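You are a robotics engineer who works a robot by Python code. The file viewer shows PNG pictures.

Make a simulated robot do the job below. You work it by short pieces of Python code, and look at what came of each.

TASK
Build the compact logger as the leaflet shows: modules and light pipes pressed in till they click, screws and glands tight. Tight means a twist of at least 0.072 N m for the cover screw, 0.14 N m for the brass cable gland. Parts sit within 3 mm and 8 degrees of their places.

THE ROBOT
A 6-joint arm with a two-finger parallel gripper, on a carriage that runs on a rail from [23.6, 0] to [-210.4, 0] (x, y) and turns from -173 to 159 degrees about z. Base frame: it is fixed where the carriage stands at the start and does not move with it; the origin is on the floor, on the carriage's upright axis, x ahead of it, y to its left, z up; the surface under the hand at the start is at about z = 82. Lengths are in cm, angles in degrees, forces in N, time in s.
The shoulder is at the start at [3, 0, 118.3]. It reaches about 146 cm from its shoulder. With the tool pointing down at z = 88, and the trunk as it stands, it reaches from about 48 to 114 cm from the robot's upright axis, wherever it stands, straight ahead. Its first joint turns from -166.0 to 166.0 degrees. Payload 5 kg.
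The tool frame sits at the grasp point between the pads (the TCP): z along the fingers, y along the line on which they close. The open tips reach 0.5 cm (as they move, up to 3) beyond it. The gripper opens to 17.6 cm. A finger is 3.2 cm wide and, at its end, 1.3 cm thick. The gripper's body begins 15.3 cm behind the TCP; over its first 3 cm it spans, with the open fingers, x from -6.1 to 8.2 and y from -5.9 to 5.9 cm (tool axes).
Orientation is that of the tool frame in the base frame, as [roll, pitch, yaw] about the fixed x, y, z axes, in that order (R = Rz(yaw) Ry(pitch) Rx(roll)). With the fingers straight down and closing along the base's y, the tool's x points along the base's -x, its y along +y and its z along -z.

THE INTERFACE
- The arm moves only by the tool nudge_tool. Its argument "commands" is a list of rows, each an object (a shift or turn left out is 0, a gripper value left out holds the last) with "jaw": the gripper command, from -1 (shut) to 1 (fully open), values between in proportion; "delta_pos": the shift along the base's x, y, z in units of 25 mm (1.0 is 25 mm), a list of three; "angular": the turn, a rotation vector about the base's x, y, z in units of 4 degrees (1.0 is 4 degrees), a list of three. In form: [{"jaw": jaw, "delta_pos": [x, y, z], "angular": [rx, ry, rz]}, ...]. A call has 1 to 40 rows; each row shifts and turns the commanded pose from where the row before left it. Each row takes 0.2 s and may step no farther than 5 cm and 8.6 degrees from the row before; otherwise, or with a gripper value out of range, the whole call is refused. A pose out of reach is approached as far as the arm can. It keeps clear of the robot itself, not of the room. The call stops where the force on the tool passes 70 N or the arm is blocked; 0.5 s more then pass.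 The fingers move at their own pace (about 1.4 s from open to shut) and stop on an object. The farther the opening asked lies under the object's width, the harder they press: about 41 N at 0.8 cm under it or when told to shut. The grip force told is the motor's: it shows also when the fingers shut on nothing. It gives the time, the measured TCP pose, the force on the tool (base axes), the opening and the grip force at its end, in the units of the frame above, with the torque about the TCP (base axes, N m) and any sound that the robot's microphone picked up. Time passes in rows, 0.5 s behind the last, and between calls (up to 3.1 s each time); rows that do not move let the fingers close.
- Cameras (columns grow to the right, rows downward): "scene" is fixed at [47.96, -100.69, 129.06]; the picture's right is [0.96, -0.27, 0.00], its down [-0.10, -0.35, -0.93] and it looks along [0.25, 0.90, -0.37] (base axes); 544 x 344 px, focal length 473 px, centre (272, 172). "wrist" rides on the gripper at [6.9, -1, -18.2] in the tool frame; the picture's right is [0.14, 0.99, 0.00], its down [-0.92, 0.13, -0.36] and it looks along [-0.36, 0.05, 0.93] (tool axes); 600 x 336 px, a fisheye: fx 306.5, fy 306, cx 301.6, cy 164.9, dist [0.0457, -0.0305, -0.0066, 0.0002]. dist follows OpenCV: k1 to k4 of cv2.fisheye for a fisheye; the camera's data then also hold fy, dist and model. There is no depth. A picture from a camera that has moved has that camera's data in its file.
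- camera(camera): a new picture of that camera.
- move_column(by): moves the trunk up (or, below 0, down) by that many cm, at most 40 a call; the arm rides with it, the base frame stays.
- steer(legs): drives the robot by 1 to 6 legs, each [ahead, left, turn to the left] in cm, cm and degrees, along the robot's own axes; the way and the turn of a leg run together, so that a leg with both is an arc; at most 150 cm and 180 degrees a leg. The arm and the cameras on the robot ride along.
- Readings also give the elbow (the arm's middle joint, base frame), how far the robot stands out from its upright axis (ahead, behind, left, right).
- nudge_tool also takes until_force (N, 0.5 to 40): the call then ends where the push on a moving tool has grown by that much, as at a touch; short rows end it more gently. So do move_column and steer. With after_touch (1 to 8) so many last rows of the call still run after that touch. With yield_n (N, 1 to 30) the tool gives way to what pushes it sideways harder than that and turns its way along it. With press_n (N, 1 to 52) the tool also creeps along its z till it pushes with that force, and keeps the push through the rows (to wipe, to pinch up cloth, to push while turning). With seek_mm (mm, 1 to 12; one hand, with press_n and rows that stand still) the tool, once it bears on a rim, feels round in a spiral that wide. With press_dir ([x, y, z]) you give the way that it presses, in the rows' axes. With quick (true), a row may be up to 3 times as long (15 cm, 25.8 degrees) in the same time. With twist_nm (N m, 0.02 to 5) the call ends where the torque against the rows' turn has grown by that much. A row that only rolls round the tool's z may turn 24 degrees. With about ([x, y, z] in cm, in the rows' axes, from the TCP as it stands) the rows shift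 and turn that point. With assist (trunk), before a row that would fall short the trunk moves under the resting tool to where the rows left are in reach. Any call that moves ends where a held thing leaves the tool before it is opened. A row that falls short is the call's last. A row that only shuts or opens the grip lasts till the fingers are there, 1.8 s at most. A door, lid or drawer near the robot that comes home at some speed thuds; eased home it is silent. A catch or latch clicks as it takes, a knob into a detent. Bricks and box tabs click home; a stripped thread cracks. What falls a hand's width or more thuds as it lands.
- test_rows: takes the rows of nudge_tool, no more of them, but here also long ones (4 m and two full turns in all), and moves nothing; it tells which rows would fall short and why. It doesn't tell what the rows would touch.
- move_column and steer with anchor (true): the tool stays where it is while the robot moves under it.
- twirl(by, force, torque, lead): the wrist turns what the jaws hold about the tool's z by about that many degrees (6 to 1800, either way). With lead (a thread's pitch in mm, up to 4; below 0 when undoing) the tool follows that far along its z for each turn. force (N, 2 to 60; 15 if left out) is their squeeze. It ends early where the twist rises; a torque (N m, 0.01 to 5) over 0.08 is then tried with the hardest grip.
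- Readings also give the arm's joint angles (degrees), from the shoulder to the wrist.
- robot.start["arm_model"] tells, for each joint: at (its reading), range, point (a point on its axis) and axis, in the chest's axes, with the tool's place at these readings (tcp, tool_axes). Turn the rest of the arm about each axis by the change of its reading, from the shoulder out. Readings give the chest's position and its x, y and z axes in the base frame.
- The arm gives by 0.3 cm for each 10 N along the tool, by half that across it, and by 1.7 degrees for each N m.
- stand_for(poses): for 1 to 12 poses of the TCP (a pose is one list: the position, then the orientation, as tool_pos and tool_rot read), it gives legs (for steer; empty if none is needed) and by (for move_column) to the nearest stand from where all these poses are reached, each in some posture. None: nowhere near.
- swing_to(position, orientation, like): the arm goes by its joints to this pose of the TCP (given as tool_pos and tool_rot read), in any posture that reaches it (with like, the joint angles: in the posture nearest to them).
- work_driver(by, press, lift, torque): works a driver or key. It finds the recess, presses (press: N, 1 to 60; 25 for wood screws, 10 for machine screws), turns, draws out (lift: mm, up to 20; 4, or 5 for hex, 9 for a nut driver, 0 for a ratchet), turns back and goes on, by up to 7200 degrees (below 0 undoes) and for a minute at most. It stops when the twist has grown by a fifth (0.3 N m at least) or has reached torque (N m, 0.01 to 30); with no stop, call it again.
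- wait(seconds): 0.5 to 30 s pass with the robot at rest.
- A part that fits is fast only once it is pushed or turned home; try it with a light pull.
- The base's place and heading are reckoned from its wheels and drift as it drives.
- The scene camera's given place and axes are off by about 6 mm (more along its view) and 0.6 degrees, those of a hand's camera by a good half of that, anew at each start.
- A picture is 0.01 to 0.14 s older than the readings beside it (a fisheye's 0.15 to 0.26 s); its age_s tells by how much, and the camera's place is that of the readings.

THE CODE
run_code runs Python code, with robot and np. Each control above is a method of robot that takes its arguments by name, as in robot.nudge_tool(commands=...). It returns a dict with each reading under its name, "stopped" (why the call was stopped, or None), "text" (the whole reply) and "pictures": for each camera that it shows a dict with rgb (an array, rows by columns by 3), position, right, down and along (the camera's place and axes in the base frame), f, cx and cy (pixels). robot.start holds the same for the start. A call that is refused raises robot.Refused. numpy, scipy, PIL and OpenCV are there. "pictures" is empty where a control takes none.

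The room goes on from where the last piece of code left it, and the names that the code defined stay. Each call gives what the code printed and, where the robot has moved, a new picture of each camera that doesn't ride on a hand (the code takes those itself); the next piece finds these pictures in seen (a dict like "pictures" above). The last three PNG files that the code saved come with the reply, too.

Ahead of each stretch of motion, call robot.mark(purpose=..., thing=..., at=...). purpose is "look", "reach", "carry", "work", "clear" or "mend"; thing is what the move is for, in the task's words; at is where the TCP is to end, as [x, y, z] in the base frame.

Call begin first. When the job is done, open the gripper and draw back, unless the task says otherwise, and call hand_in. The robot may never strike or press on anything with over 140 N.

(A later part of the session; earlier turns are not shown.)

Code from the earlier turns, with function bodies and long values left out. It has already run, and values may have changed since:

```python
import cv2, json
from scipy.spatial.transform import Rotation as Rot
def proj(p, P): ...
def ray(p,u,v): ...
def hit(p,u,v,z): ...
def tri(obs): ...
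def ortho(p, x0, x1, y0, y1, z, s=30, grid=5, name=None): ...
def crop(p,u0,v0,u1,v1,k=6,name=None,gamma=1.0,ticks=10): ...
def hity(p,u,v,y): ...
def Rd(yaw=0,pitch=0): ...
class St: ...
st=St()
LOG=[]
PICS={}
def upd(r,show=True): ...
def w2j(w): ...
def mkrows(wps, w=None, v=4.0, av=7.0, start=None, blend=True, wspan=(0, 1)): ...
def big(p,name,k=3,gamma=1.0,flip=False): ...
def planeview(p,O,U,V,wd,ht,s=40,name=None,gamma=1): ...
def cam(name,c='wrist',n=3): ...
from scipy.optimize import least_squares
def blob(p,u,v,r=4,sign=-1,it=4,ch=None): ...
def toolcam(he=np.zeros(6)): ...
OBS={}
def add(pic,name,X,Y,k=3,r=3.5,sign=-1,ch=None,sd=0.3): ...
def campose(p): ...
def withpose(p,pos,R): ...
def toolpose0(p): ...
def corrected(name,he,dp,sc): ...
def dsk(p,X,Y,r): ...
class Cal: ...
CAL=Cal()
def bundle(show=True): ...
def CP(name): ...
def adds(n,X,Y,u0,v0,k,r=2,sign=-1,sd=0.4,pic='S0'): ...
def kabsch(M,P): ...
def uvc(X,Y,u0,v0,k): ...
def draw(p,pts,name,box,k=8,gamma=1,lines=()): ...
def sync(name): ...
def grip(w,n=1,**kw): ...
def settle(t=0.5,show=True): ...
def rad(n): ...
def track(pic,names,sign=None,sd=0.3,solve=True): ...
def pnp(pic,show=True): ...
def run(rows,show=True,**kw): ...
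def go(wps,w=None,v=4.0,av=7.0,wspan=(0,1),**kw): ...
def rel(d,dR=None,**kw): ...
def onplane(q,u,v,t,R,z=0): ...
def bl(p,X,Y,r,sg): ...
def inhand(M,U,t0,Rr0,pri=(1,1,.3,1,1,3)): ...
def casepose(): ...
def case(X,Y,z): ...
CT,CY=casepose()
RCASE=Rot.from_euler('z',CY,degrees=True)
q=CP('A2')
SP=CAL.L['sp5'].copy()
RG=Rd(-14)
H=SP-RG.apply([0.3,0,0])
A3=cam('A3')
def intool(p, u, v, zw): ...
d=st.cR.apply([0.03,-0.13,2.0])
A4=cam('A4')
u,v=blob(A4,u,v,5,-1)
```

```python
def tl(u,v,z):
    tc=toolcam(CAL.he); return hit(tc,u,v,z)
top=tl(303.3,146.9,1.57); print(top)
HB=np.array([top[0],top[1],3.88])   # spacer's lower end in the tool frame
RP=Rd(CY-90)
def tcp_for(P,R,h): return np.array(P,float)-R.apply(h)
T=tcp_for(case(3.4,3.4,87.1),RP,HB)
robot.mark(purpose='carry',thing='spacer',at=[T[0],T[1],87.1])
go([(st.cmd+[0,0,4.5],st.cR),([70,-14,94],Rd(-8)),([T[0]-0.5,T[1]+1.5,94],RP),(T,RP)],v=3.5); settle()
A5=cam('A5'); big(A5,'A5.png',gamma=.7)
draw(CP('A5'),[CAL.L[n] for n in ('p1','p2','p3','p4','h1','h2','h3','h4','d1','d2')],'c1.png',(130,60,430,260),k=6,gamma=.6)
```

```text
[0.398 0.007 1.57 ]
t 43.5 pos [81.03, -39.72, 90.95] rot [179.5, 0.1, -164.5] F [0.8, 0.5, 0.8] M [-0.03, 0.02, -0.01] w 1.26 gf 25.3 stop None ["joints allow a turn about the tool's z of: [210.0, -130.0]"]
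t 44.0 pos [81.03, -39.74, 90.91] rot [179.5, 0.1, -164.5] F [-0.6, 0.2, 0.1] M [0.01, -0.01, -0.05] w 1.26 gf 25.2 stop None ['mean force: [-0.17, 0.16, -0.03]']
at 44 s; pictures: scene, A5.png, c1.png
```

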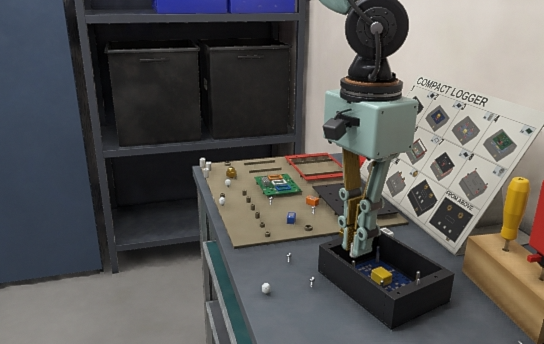

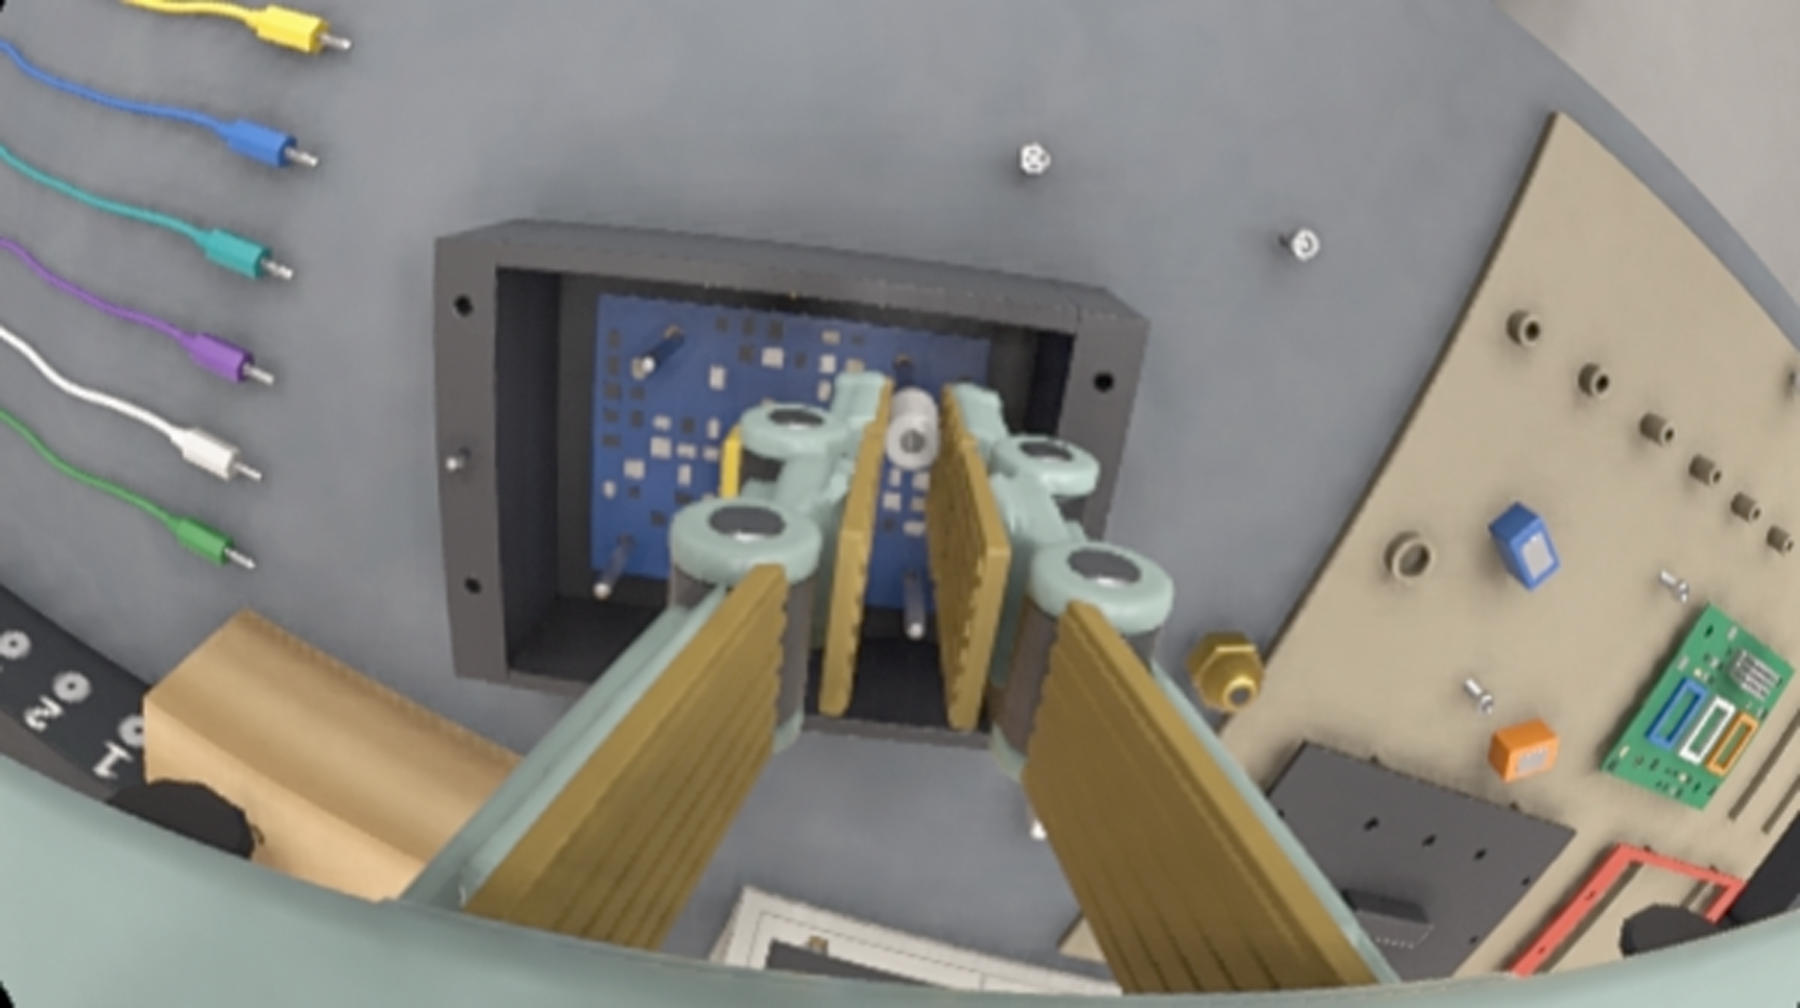

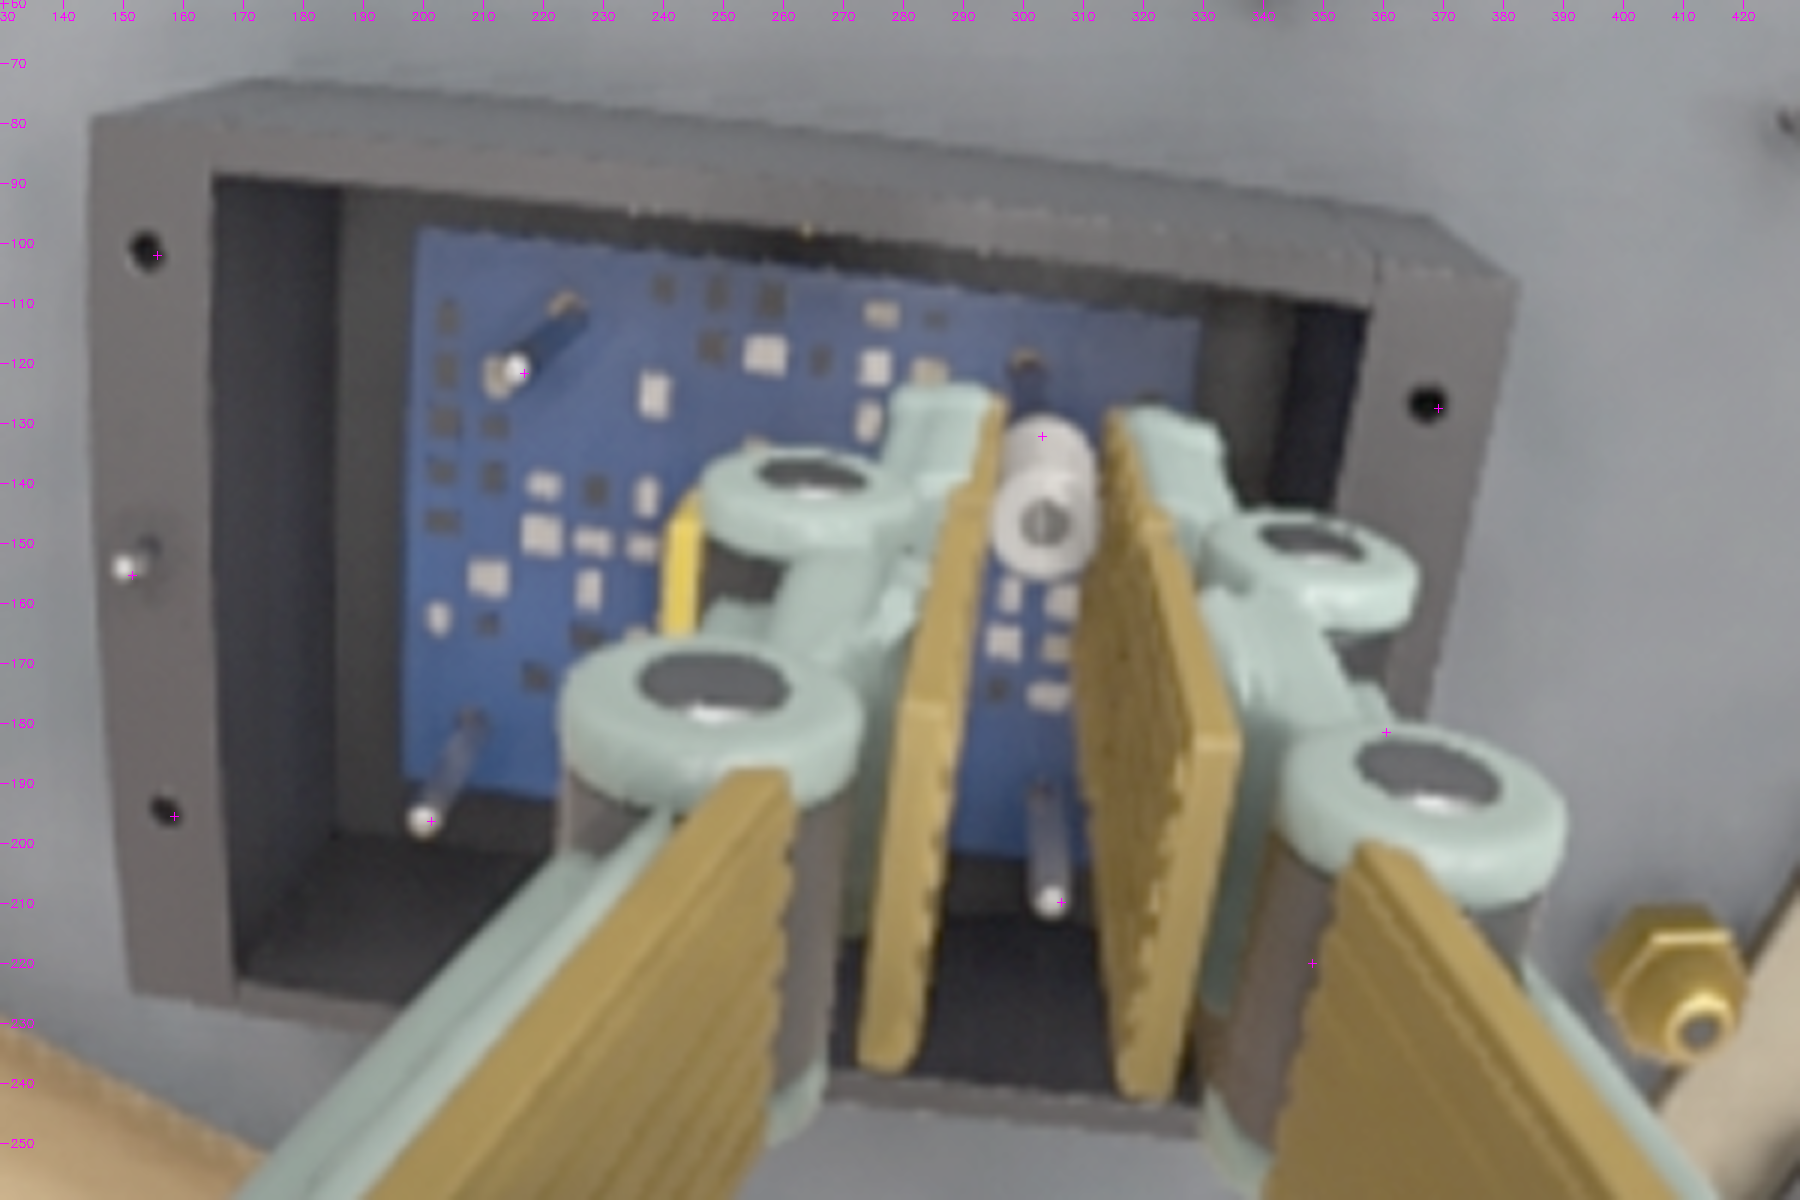

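```python
CM={'h1':(8.1,4.8,87.55),'h2':(8.1,-3.2,87.55),'h3':(-8.1,4.8,87.55),'h4':(-8.1,-3.2,87.55),'p1':(4.6,-3.4,86.25),'p2':(-4.6,-3.4,86.25),'p3':(-3.4,3.4,86.25),'p4':(3.4,3.4,86.25),'d1':(8.1,.8,88.42),'d2':(-8.1,.8,88.42)}
def casefit(pic,names,dz=0.0,shift=(0,0)):
    q=CP(pic); P=[];Uv=[];sd=[]
    for n in names:
        X=case(*CM[n]); 
        if n[0]=='h': X[2]+=dz
        u,v=proj(q,X)+shift; r=(.25 if n[0]=='h' else .2)*q['f']/np.linalg.norm(X-q['position'])+(1.8 if n[0]=='h' else 1.0)
        P.append(X); Uv.append(blob(PICS[pic],u,v,r,-1 if n[0]=='h' else 1)); sd.append(.3 if n[0]=='h' else .6)
    P=np.array(P);Uv=np.array(Uv);sd=np.array(sd)[:,None]
    f=lambda dp:np.r_[dp/[.15,.15,.07,.12,.12,.2],((proj(corrected(pic,CAL.he,dp,CAL.sc),P)-Uv)/sd).ravel()]
    s=least_squares(f,np.zeros(6),loss='soft_l1'); CAL.dp[pic]=s.x; q=CP(pic)
    print(pic,'dp',s.x,'res',dict(zip(names,(proj(q,P)-Uv).round(1).tolist())))
    return q
def incase(P): x=RCASE.inv().apply(P-CT); x[2]=P[2]; return x
q=casefit('A5',['h1','h3','h4','p1','p2','p3','d2'],shift=(-1.5,-.5))
top=tl(*blob(A5,303.3,146.9,5.5,-1),1.57); print(top, blob(A5,303.3,146.9,5.5,-1))
Pb=q['t']+q['Rt'].apply(HB); print(incase(Pb), q['Rt'].as_euler('xyz',degrees=True),q['t'],st.cmd)
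```

```text
A5 dp [-0.047  0.145  0.105 -0.016 -0.011 -0.022] res {'h1': [0.1, -0.0], 'h3': [-0.0, 0.0], 'h4': [-0.0, 0.0], 'p1': [-0.0, 0.1], 'p2': [-0.3, -0.2], 'p3': [0.4, -0.1], 'd2': [-0.2, 0.2]}
[0.395 0.09  1.57 ] (304.50254400764777, 147.09396564720365)
[ 3.532  3.208 87.131] [ 179.618    0.162 -164.548] [ 80.963 -39.571  91.012] [ 80.816 -39.72   90.98 ]
at 44 s; pictures: none, as the robot has not moved
```

```python
def align(pic,names,h,X,Y,shift=(0,0)):
    q=casefit(pic,names,shift=shift); c=incase(q['t']+q['Rt'].apply(h)); e=np.array([X-c[0],Y-c[1],0]); print('at',c,'err',e[:2]); return RCASE.apply(e),c
d=case(3.4,3.4,86.6)-Pb
rel(d,v=0.4); settle()
A6=cam('A6'); d,c=align('A6',['h1','h3','h4','p1','p2','p3','d2'],HB,3.4,3.4,shift=(-1,0))
```

```text
t 44.9 pos [80.83, -40.04, 90.35] rot [179.5, 0.1, -164.5] F [0.1, -0.2, 0.2] M [0.06, 0.0, -0.01] w 1.26 gf 24.5 stop None ["joints allow a turn about the tool's z of: [210.0, -130.0]"]
t 45.4 pos [80.82, -40.02, 90.37] rot [179.5, 0.1, -164.5] F [-0.2, 0.9, -0.1] M [0.0, 0.0, -0.01] w 1.26 gf 25.0 stop None ['mean force: [-0.44, 0.11, -0.16]']
A6 dp [-0.015  0.162  0.11  -0.022 -0.008 -0.036] res {'h1': [0.1, 0.1], 'h3': [-0.1, -0.1], 'h4': [-0.0, 0.2], 'p1': [-0.1, -0.1], 'p2': [-0.1, -0.3], 'p3': [0.4, -0.3], 'd2': [0.0, 0.0]}
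at [ 3.327  3.412 86.516] err [ 0.073 -0.012]
at 45 s; pictures: scene
```

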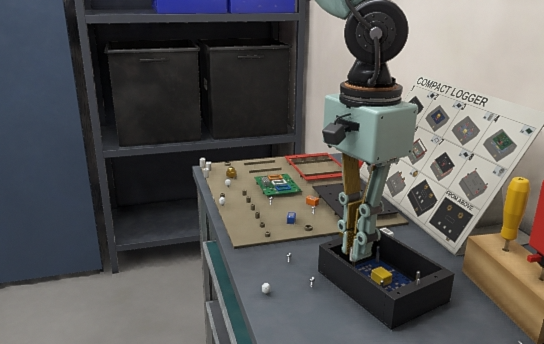

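```python
z0=st.pos[2]
go([(st.cmd+d*0.6+[0,0,-0.15],st.cR),(st.cmd+d*0.6+[0,0,-3.7],st.cR)],v=0.45,until_force=3)
print('went',z0-st.pos[2],'bottom',c[2]-(z0-st.pos[2]))
A7=cam('A7'); crop(A7,200,60,420,220,7,'c1.png',gamma=.7);
```

```text
t 47.4 pos [80.87, -39.79, 88.54] rot [179.7, 0.0, -164.5] F [0.3, -1.8, 0.9] M [0.0, 0.03, 0.04] w 1.26 gf 24.7 stop stopped in row 8: the force on the tool changed by as much as was asked; the commanded pose now lies on the row's line, as far along as the tool got ["joints allow a turn about the tool's z of: [210.0, -130.0]", "stopped in row 8: the force on the tool changed by as much as was asked; the commanded pose now lies on the row's line, as far along as the tool got"]
went 1.8299999999999983 bottom 84.68603780814573
at 47 s; pictures: scene, c1.png
```

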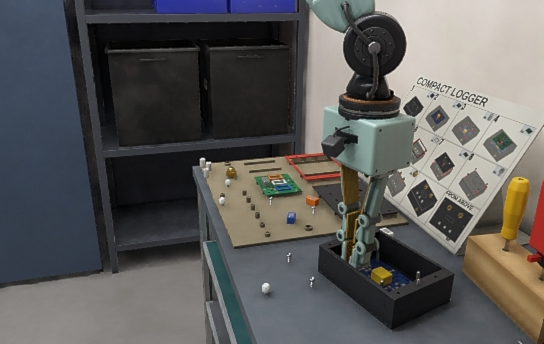

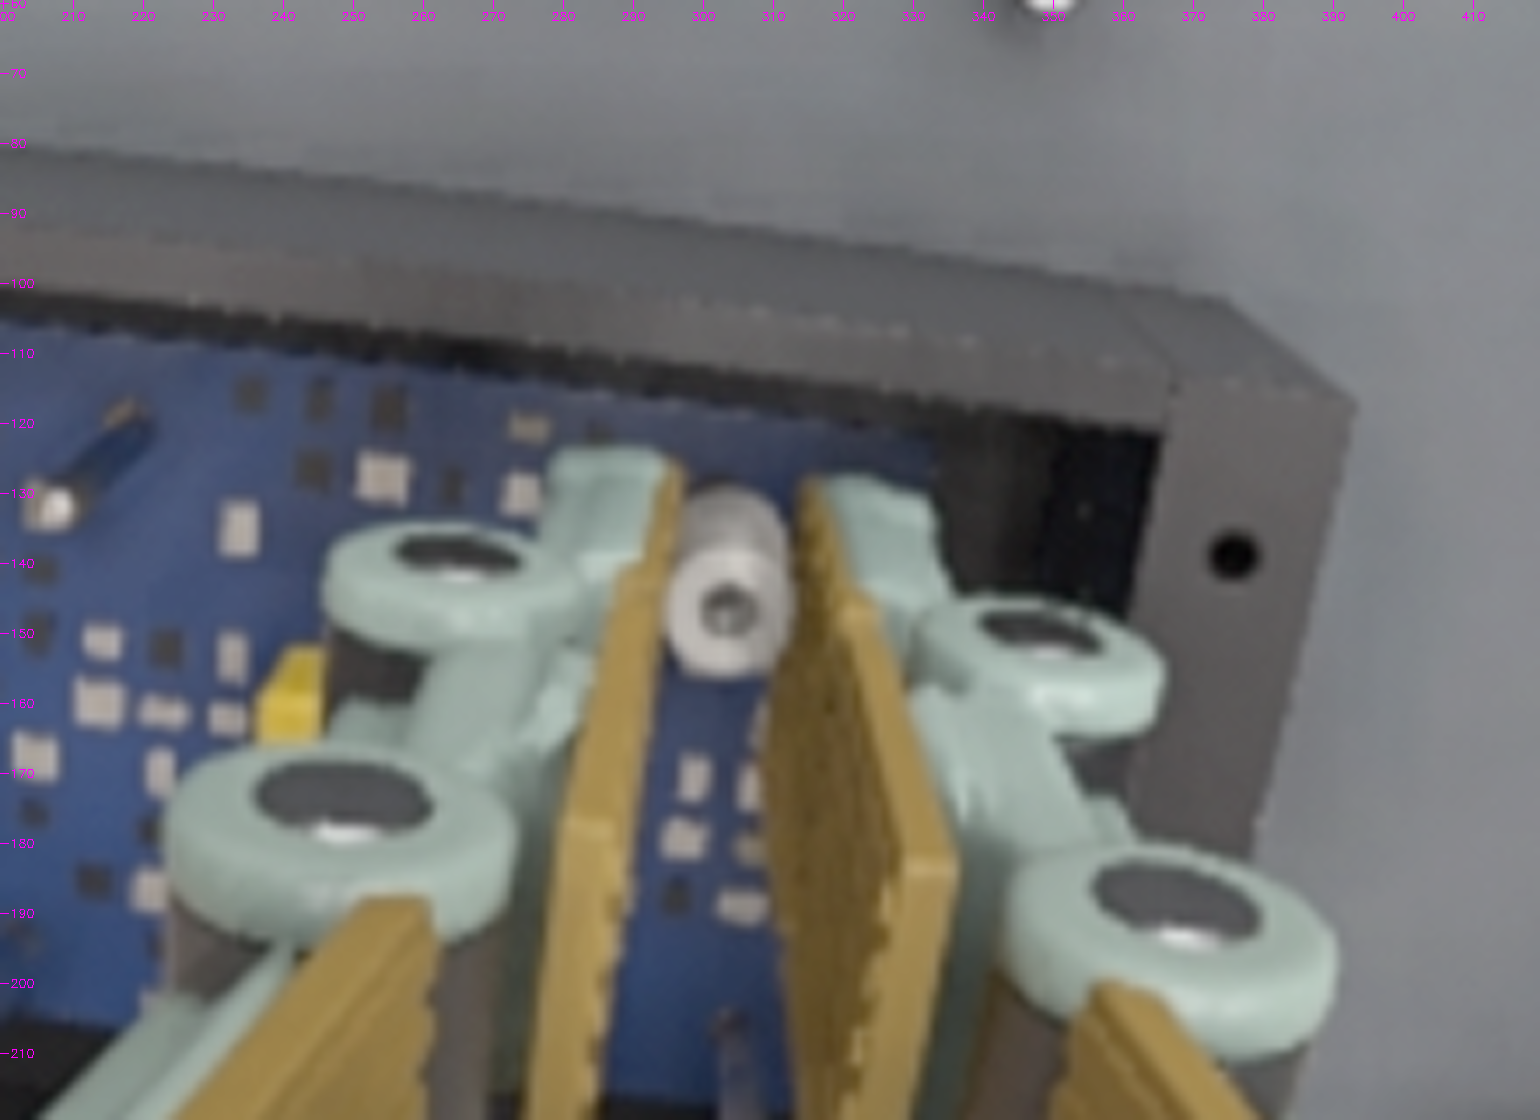

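```python
d,c=align('A7',['h1','h3','h4','p1','p2','p3','d2'],HB,3.4,3.4,shift=(-1,0))
z0=st.pos[2]
go([(st.cmd+[0,-0.1,-0.2],st.cR),(st.cmd+[0,-0.1,-(c[2]-82.85)],st.cR)],v=0.4,until_force=4)
print('went',z0-st.pos[2],'bottom',c[2]-(z0-st.pos[2]))
A8=cam('A8'); crop(A8,200,60,420,220,7,'c1.png',gamma=.7);
```

```text
A7 dp [-0.119  0.124  0.014 -0.016  0.004 -0.023] res {'h1': [-0.0, 0.1], 'h3': [-0.1, -0.1], 'h4': [-0.0, 0.2], 'p1': [0.0, -0.3], 'p2': [0.2, -0.2], 'p3': [0.5, -0.2], 'd2': [-0.1, 0.0]}
at [ 3.442  3.399 84.692] err [-0.042  0.001]
t 49.5 pos [80.86, -39.91, 86.97] rot [179.6, 0.0, -164.4] F [0.5, -0.5, -0.4] M [-0.02, 0.0, -0.01] w 1.26 gf 24.7 stop stopped in row 7: the force on the tool changed by as much as was asked; the commanded pose now lies on the row's line, as far along as the tool got ["joints allow a turn about the tool's z of: [210.0, -130.0]", "stopped in row 7: the force on the tool changed by as much as was asked; the commanded pose now lies on the row's line, as far along as the tool got"]
went 1.5700000000000074 bottom 83.12236770457237
at 50 s; pictures: scene, c1.png
```

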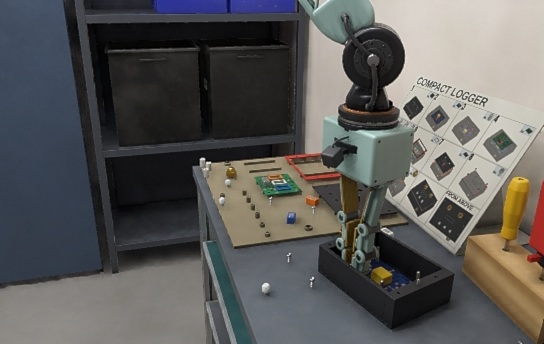

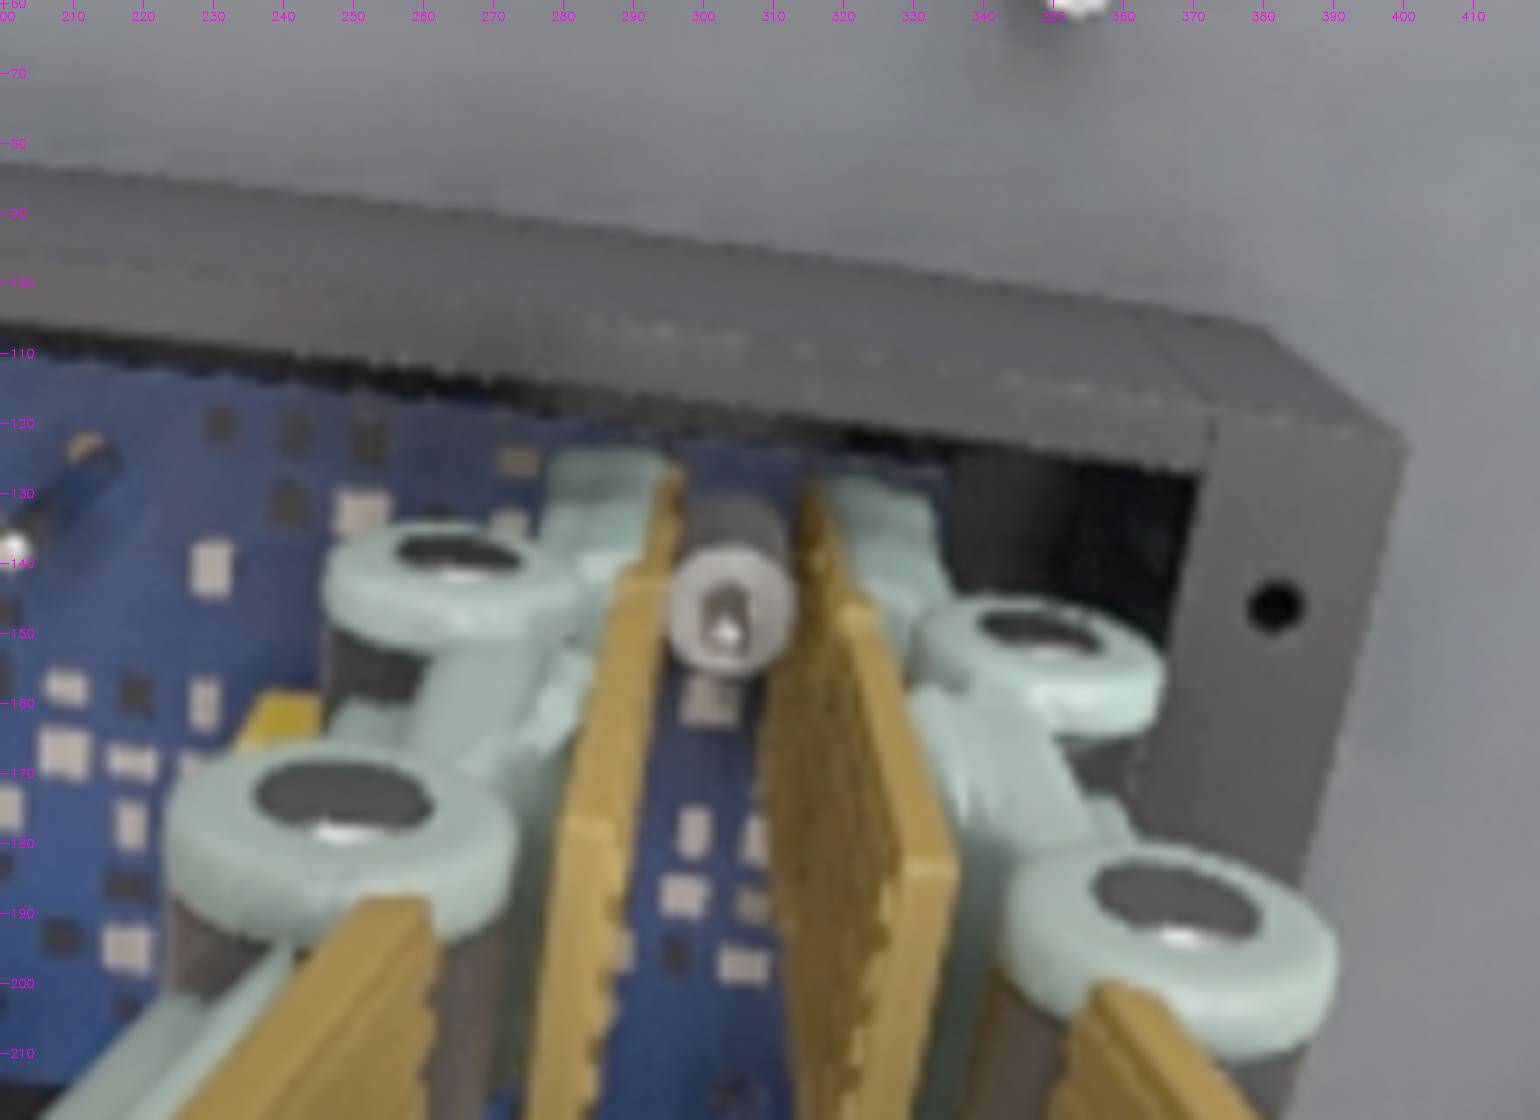

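```python
def leave(w,up,thing,v=3):
    robot.mark(purpose='clear',thing=thing,at=(st.cmd+[0,0,up]).tolist()); grip(w,show=False)
def hover_spacer(name,yaw,xo,pic):
    SP=CAL.L[name].copy(); RG=Rd(yaw); H=SP-RG.apply([xo,0,0]); H[2]=88.6
    robot.mark(purpose='reach',thing='spacer',at=[H[0],H[1],86.45])
    c=st.cmd.copy(); a=np.r_[c[:2],92.3]; e=np.r_[H[:2],90.5]; u=(e-a)/np.linalg.norm(e-a)
    go([(a,st.cR),(a+u*3+[0,0,1],st.cR),(e-u*3+[0,0,1.5],RG),(e,RG),(H,RG)],w=2.6,v=3.8,wspan=(0.3,0.6),show=False); settle()
    p=cam(pic); u,v=proj(CP(pic),SP); u2,v2=blob(p,u,v,4.8,-1); P,t=intool(pic,u2,v2,84.87)
    print('seen',np.round([u,v,u2,v2],1),P,t); draw(CP(pic),[P],'c1.png',(220,70,400,220),k=6); return t
leave(1.95,5,'spacer')
t=hover_spacer('sp3',CY-90,0.3,'D1')
```

```text
t 55.1 pos [63.65, 12.11, 88.52] rot [-179.6, 0.3, -164.6] F [0.3, -0.2, -0.4] M [0.0, 0.0, 0.0] w 2.57 gf 0.0 stop None ['mean force: [0.21, 0.07, -0.08]']
seen [302.7 141.5 302.7 141.4] [63.502 12.069 84.87 ] [ 0.172 -0.002  3.578]
at 55 s; pictures: scene, c1.png
```

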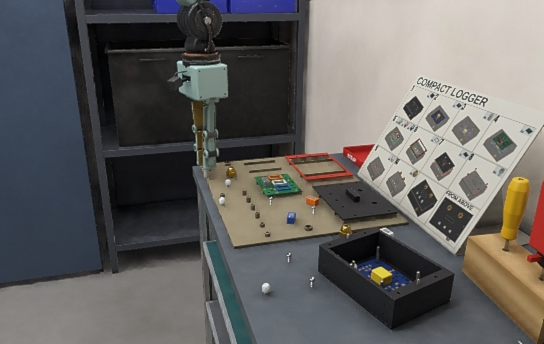

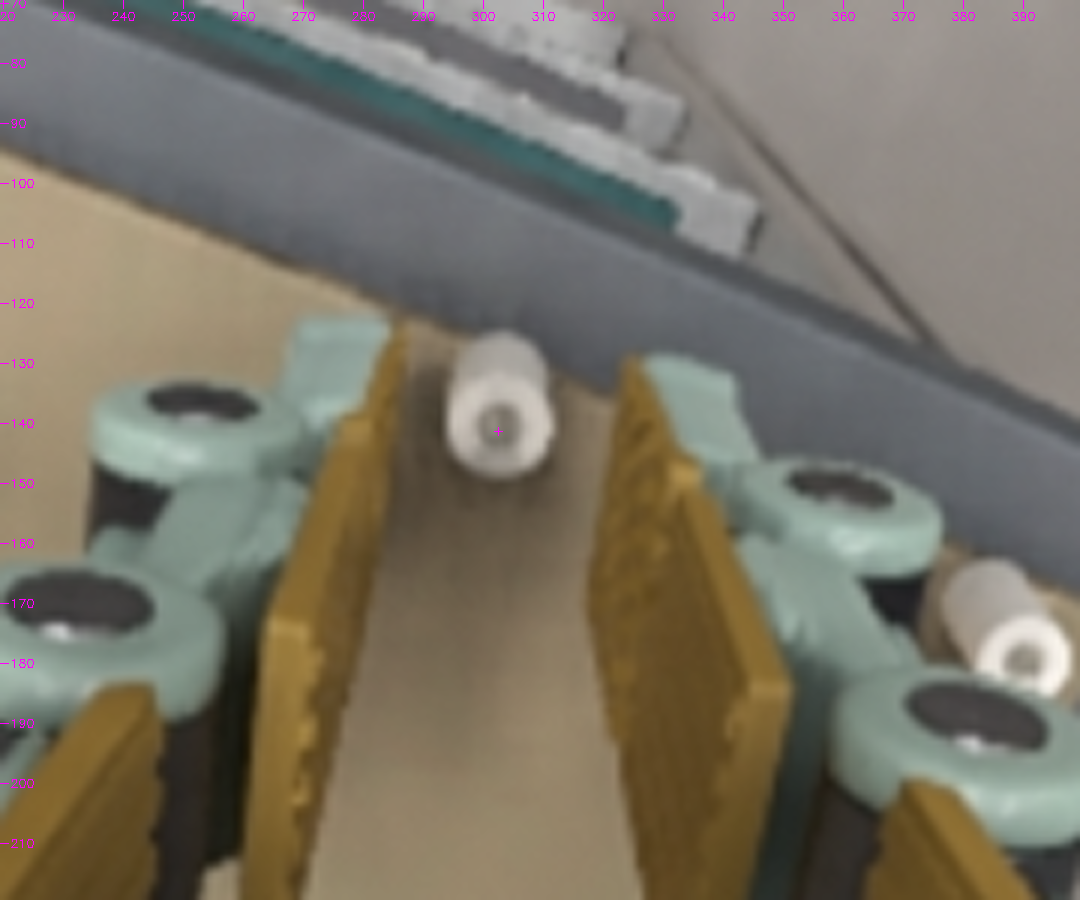

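```python
def ringfit(p,u,v,r):
    # centre of the bright top ring: best match of a ring of radius r round a darker hole
    g=p['rgb'].astype(np.float32).mean(2); best=None
    an=np.radians(np.arange(0,360,10)); lo=np.radians(np.arange(50,131,8))
    def S(cu,cv,rr,a): return cv2.remap(g,(cu+rr*np.cos(a)).astype(np.float32)[None],(cv+rr*np.sin(a)).astype(np.float32)[None],cv2.INTER_LINEAR).mean()
    for du in np.arange(-2,2.01,.1):
        for dv in np.arange(-3,3.01,.1):
            s=S(u+du,v+dv,r*.45+.9,an)-S(u+du,v+dv,r*.45-.9,an)
            if best is None or s>best[0]: best=(s,u+du,v+dv)
    return best[1:]
def take_spacer(t,xo,pic):
    rel(st.cR.apply([np.clip(t[0]-xo,-.3,.3)*0.5,t[1],t[2]-1.55]),v=0.8,w=2.2,show=False); grip(0.65)
    p=cam(pic); u,v=proj(toolcam(CAL.he),[t[0]*.5+xo*.5,0,1.55]); u,v=ringfit(p,u,v,9.6); P,tt=intool(pic,u,v,84.87); print('in hand',tt)
    draw(CP(pic),[P],'c1.png',(270,110,340,170),k=10)
    up=CP(pic)['Rt'].inv().apply([0,0,-2.31]); return np.array([tt[0],tt[1]*0.5,tt[2]])+up
def carry_spacer(h,X,Y,pic,names):
    T=tcp_for(case(X,Y,87.0),RP,h); robot.mark(purpose='carry',thing='spacer',at=[T[0],T[1],87.0])
    c=st.cmd.copy(); a=np.r_[c[:2],91]; e=np.r_[T[:2],93.2]; u=(e-a)/np.linalg.norm(e-a)
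    go([(a,st.cR),(a+u*4+[0,0,2.5],st.cR),(e-u*3+[0,0,1],RP),(e,RP),(T,RP)],v=3.8,show=False); settle()
    cam(pic); draw(CP(pic),[case(*CM[n]) for n in CM],'c2.png',(130,20,480,260),k=5,gamma=.6)
h=take_spacer(t,0.3,'D2'); print(h)
carry_spacer(h,-3.4,3.4,'D3',None)
```

```text
t 57.3 pos [63.93, 12.23, 86.62] rot [-179.6, 0.2, -164.6] F [-0.1, -0.2, 0.1] M [0.0, 0.01, 0.01] w 1.28 gf 26.4 stop None ['mean force: [-0.1, 0.07, -0.09]', "joints allow a turn about the tool's z of: [170.0, -170.0]"]
in hand [0.364 0.017 1.697]
[0.371 0.024 4.007]
t 62.5 pos [82.73, -46.24, 91.07] rot [-179.6, 0.2, -164.6] F [0.2, -0.5, -0.8] M [0.02, 0.0, 0.0] w 1.28 gf 25.7 stop None ['mean force: [-0.61, 0.24, 0.29]']
at 62 s; pictures: scene, c1.png, c2.png
```

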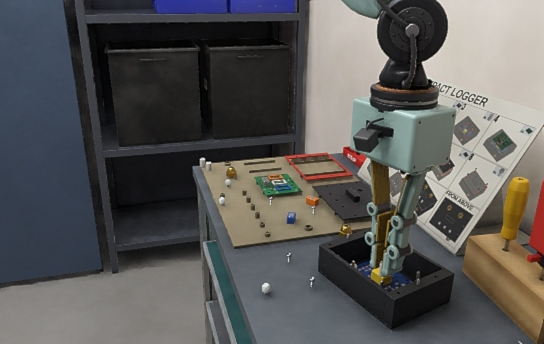

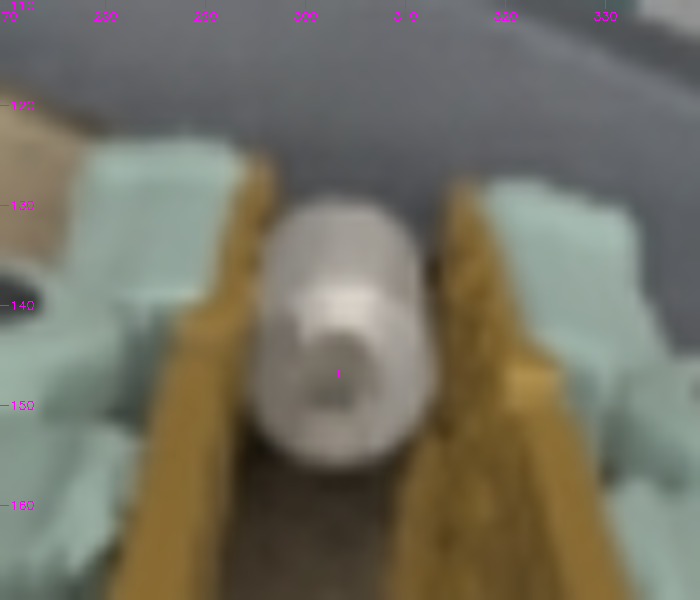

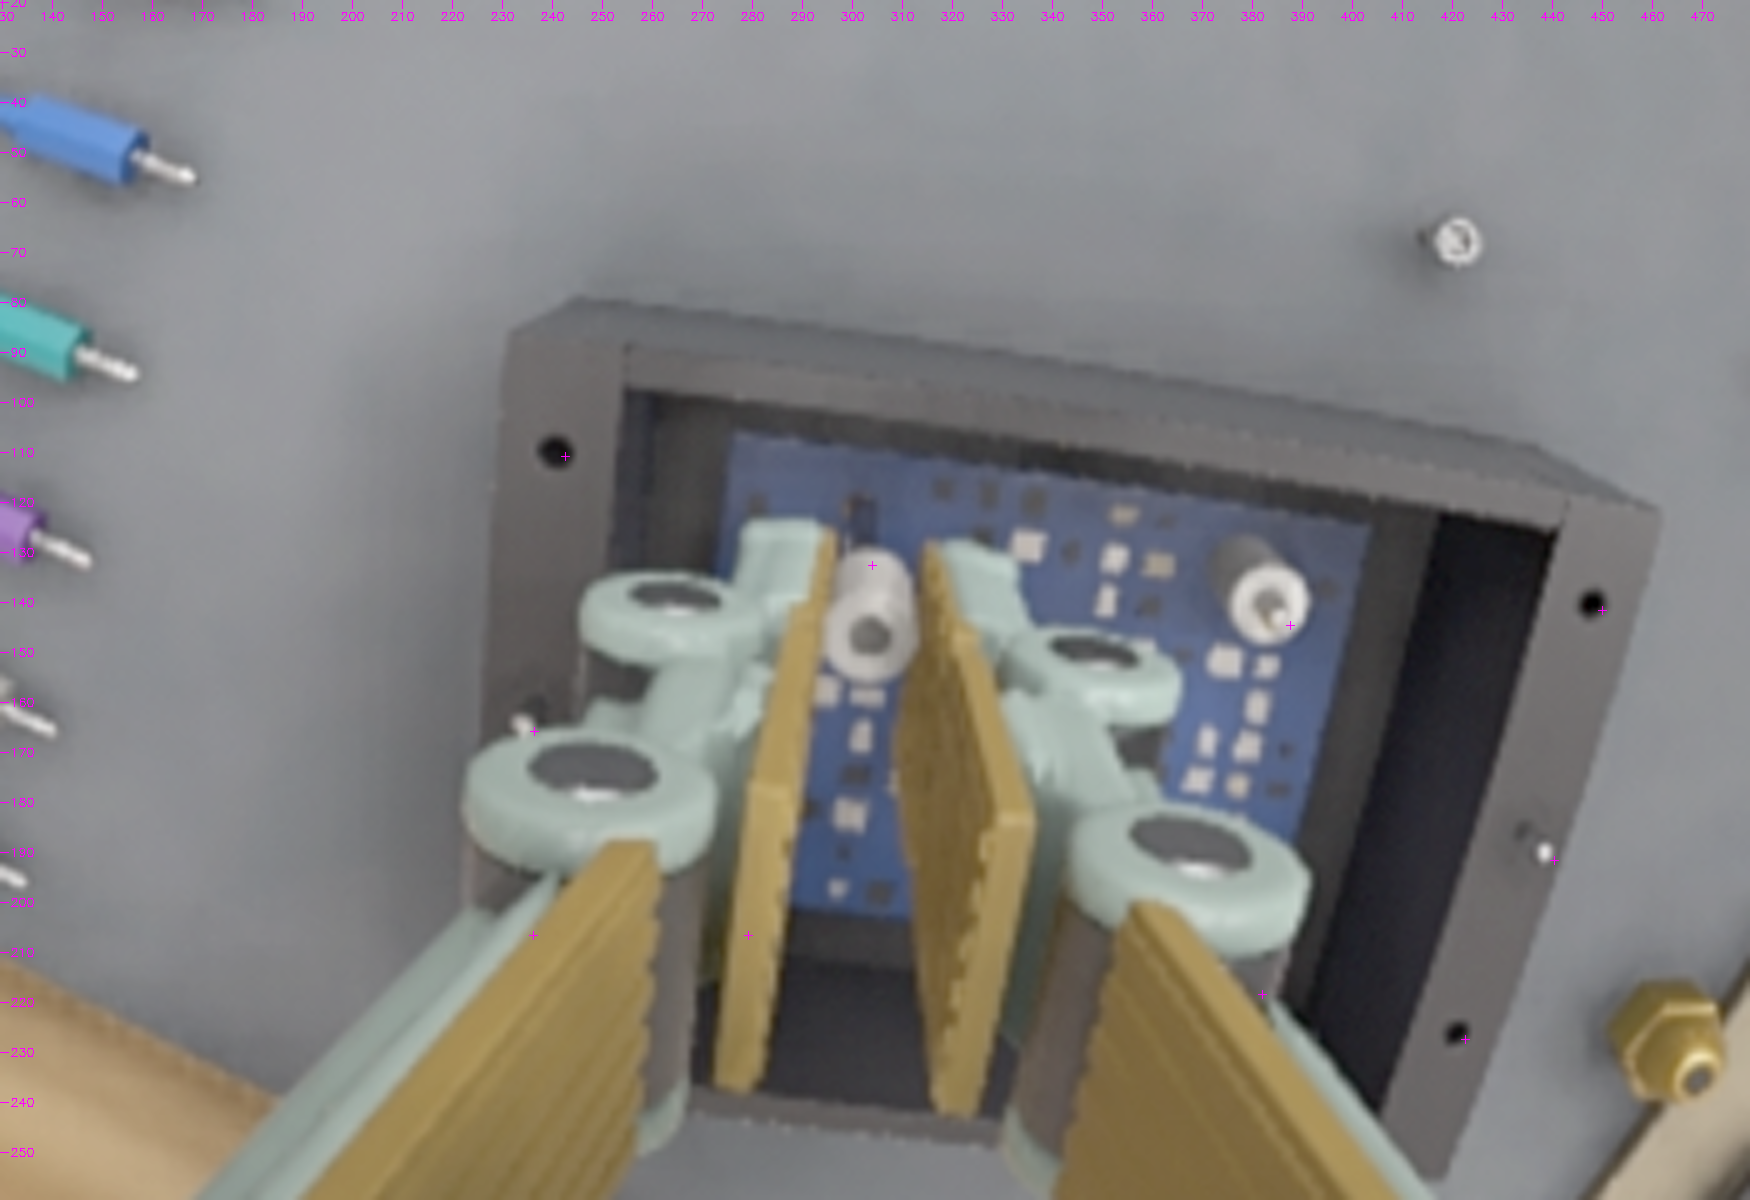

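```python
import re
def run(rows,show=True,**kw):
    r=robot.nudge_tool(commands=rows,**kw); st.jaw=rows[-1].get('jaw',st.jaw); upd(r,show)
    m=re.search(r'row (\d+)',r['stopped'] or '')
    if any(k in kw for k in ('press_n','yield_n','seek_mm')) or (r['stopped'] and not m):
        st.cmd=st.pos.copy()
        if 'yield_n' in kw: st.cR=st.R
        else:
            for w in rows: st.cR=Rot.from_rotvec(np.radians(4*np.array(w['angular'])))*st.cR
    else:
        n=int(m.group(1)) if m else len(rows)
        for w in rows[:n]:
            st.cmd=st.cmd+2.5*np.array(w['delta_pos']); st.cR=Rot.from_rotvec(np.radians(4*np.array(w['angular'])))*st.cR
        if m:
            u=np.array(rows[n-1]['delta_pos'])
            if np.linalg.norm(u)>0: u=u/np.linalg.norm(u); st.cmd=st.cmd+u*((st.pos-st.cmd)@u)
    return r
def upd(r,show=True):
    st.last=r; st.pos=np.array(r['tool_pos'],float); st.R=Rot.from_euler('xyz',r['tool_rot'],degrees=True); LOG.append({k:v for k,v in r.items() if k!='pictures'})
    skip=('t:','tool_pos','tool_rot','ft_force','moment','grip_','joint angles','elbow','trunk travel','robot x','stands out','chest ','joints allow','stopped in row')
    extra=[l for l in r['text'].split('\n') if not l.startswith(skip)]
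    if show or r['stopped'] or [l for l in extra if not l.startswith('mean force')]:
        print('t',r['t'],'pos',r['tool_pos'],'rot',r['tool_rot'],'F',r['ft_force'],'M',r['moment'],'w',r['grip_width'],'gf',r['grip_force'],'stop',(r['stopped'] or '')[:70],extra)
    return r
def seat_spacer(h,X,Y,pic,names):
    d,c=align(pic,names,h,X,Y,shift=(-1.5,-.7))
    rel(d*0.8+[0,0,86.6-c[2]],v=0.4,show=False); settle(show=False); cam(pic+'b'); d,c=align(pic+'b',names,h,X,Y,shift=(-1.5,-.7))
    if np.linalg.norm(d)>0.16: print('too far off'); return
    z0=st.pos[2]
    go([(st.cmd+d*0.5+[0,0,-0.15],st.cR),(st.cmd+d*0.5+[0,0,82.85-c[2]],st.cR)],v=0.45,until_force=4)
    print('bottom',c[2]-(z0-st.pos[2])); p=cam(pic+'c'); crop(p,200,60,420,220,7,'c1.png',gamma=.7)
seat_spacer(h,-3.4,3.4,'D3',['h1','h2','h3','d1'])
```

```text
D3 dp [-0.005  0.158  0.104  0.042  0.004 -0.071] res {'h1': [0.1, 0.0], 'h2': [0.1, 0.0], 'h3': [-0.1, -0.1], 'd1': [-0.0, 0.3]}
at [-3.27   3.215 87.175] err [-0.13   0.185]
D3b dp [-0.062  0.228  0.017  0.014  0.01  -0.033] res {'h1': [-0.0, 0.1], 'h2': [0.0, -0.1], 'h3': [-0.0, -0.0], 'd1': [0.2, 0.1]}
at [-3.373  3.437 86.531] err [-0.027 -0.037]
t 66.4 pos [82.56, -46.4, 87.18] rot [-179.5, 0.3, -164.5] F [3.5, -1.5, 0.9] M [0.02, 0.03, 0.01] w 1.28 gf 26.3 stop stopped in row 11: the force on the tool changed by as much as was ask []
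bottom 83.16089092803458
at 66 s; pictures: scene, c1.png
```

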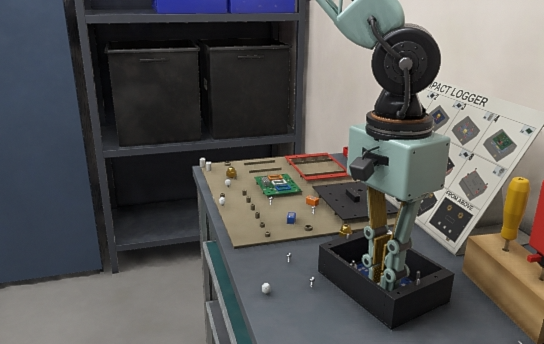

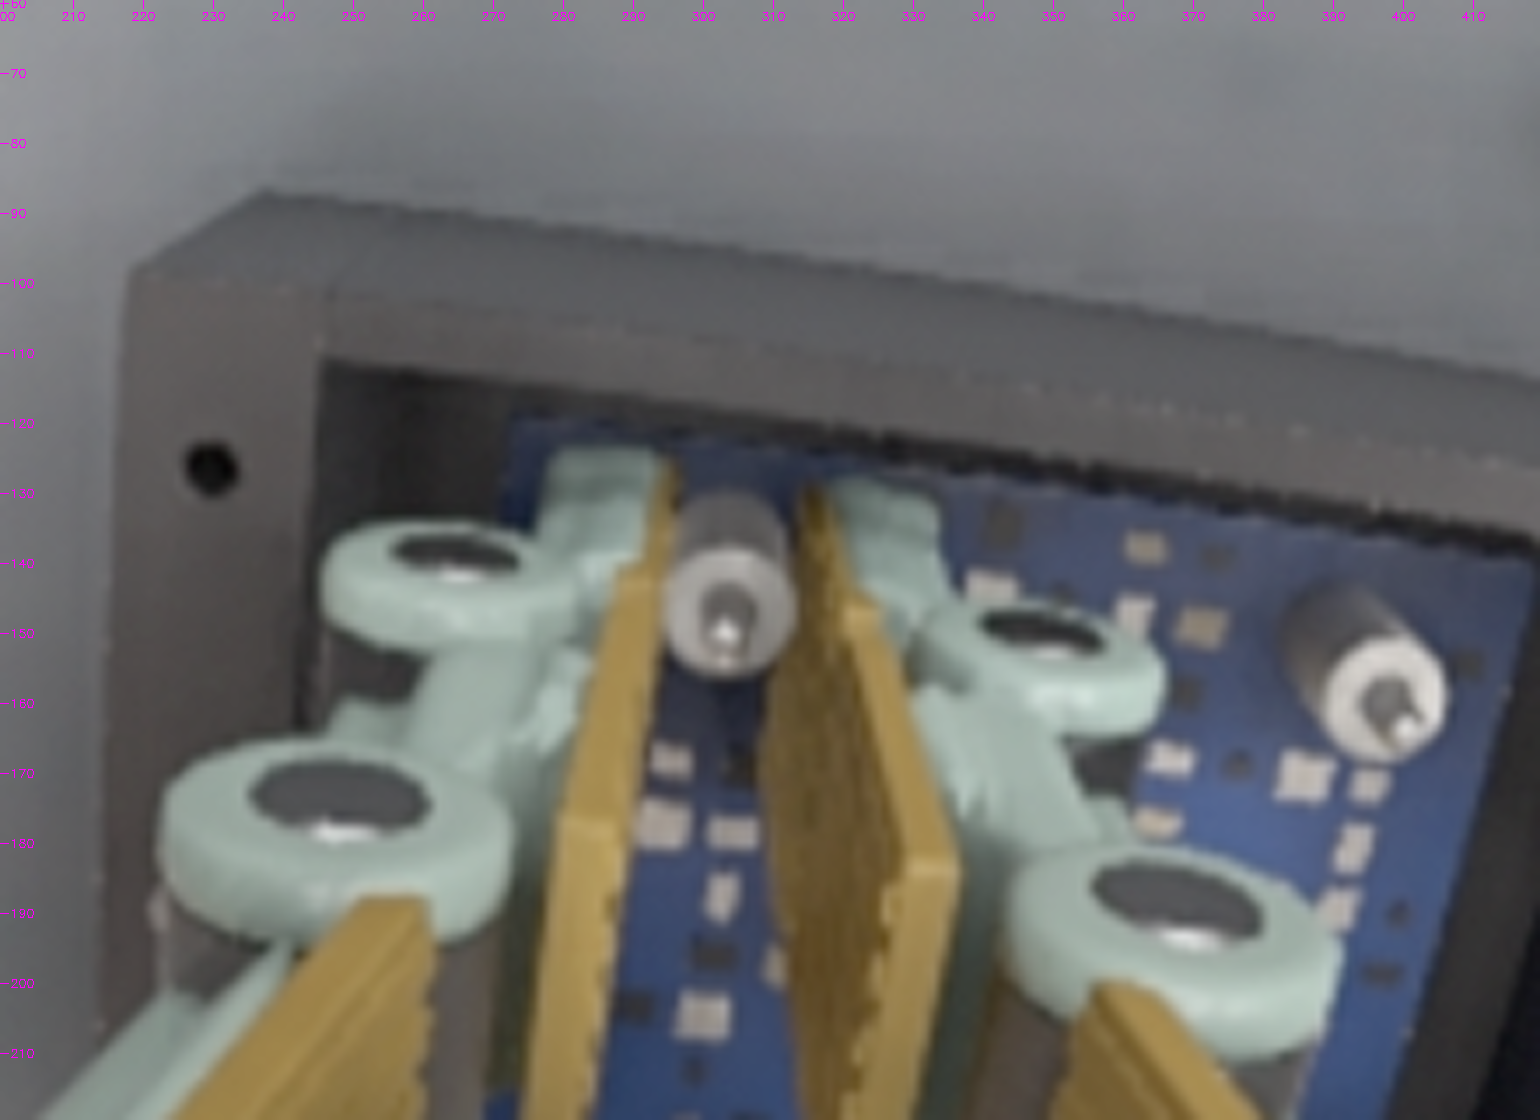

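```python
CT=CT+[0.04,-0.17,0]
leave(1.95,5,'spacer')
t=hover_spacer('sp2',-48,0.0,'E1')
```

```text
t 72.6 pos [64.64, 16.38, 88.97] rot [-179.6, 0.1, 132.0] F [-0.4, -0.7, -0.2] M [-0.02, 0.04, -0.01] w 2.64 gf 0.1 stop  ['mean force: [0.1, 0.06, 0.22]']
seen [307.8 142.1 306.7 141.3] [64.795 16.55  84.87 ] [0.067 0.325 4.098]
at 73 s; pictures: scene, c1.png
```

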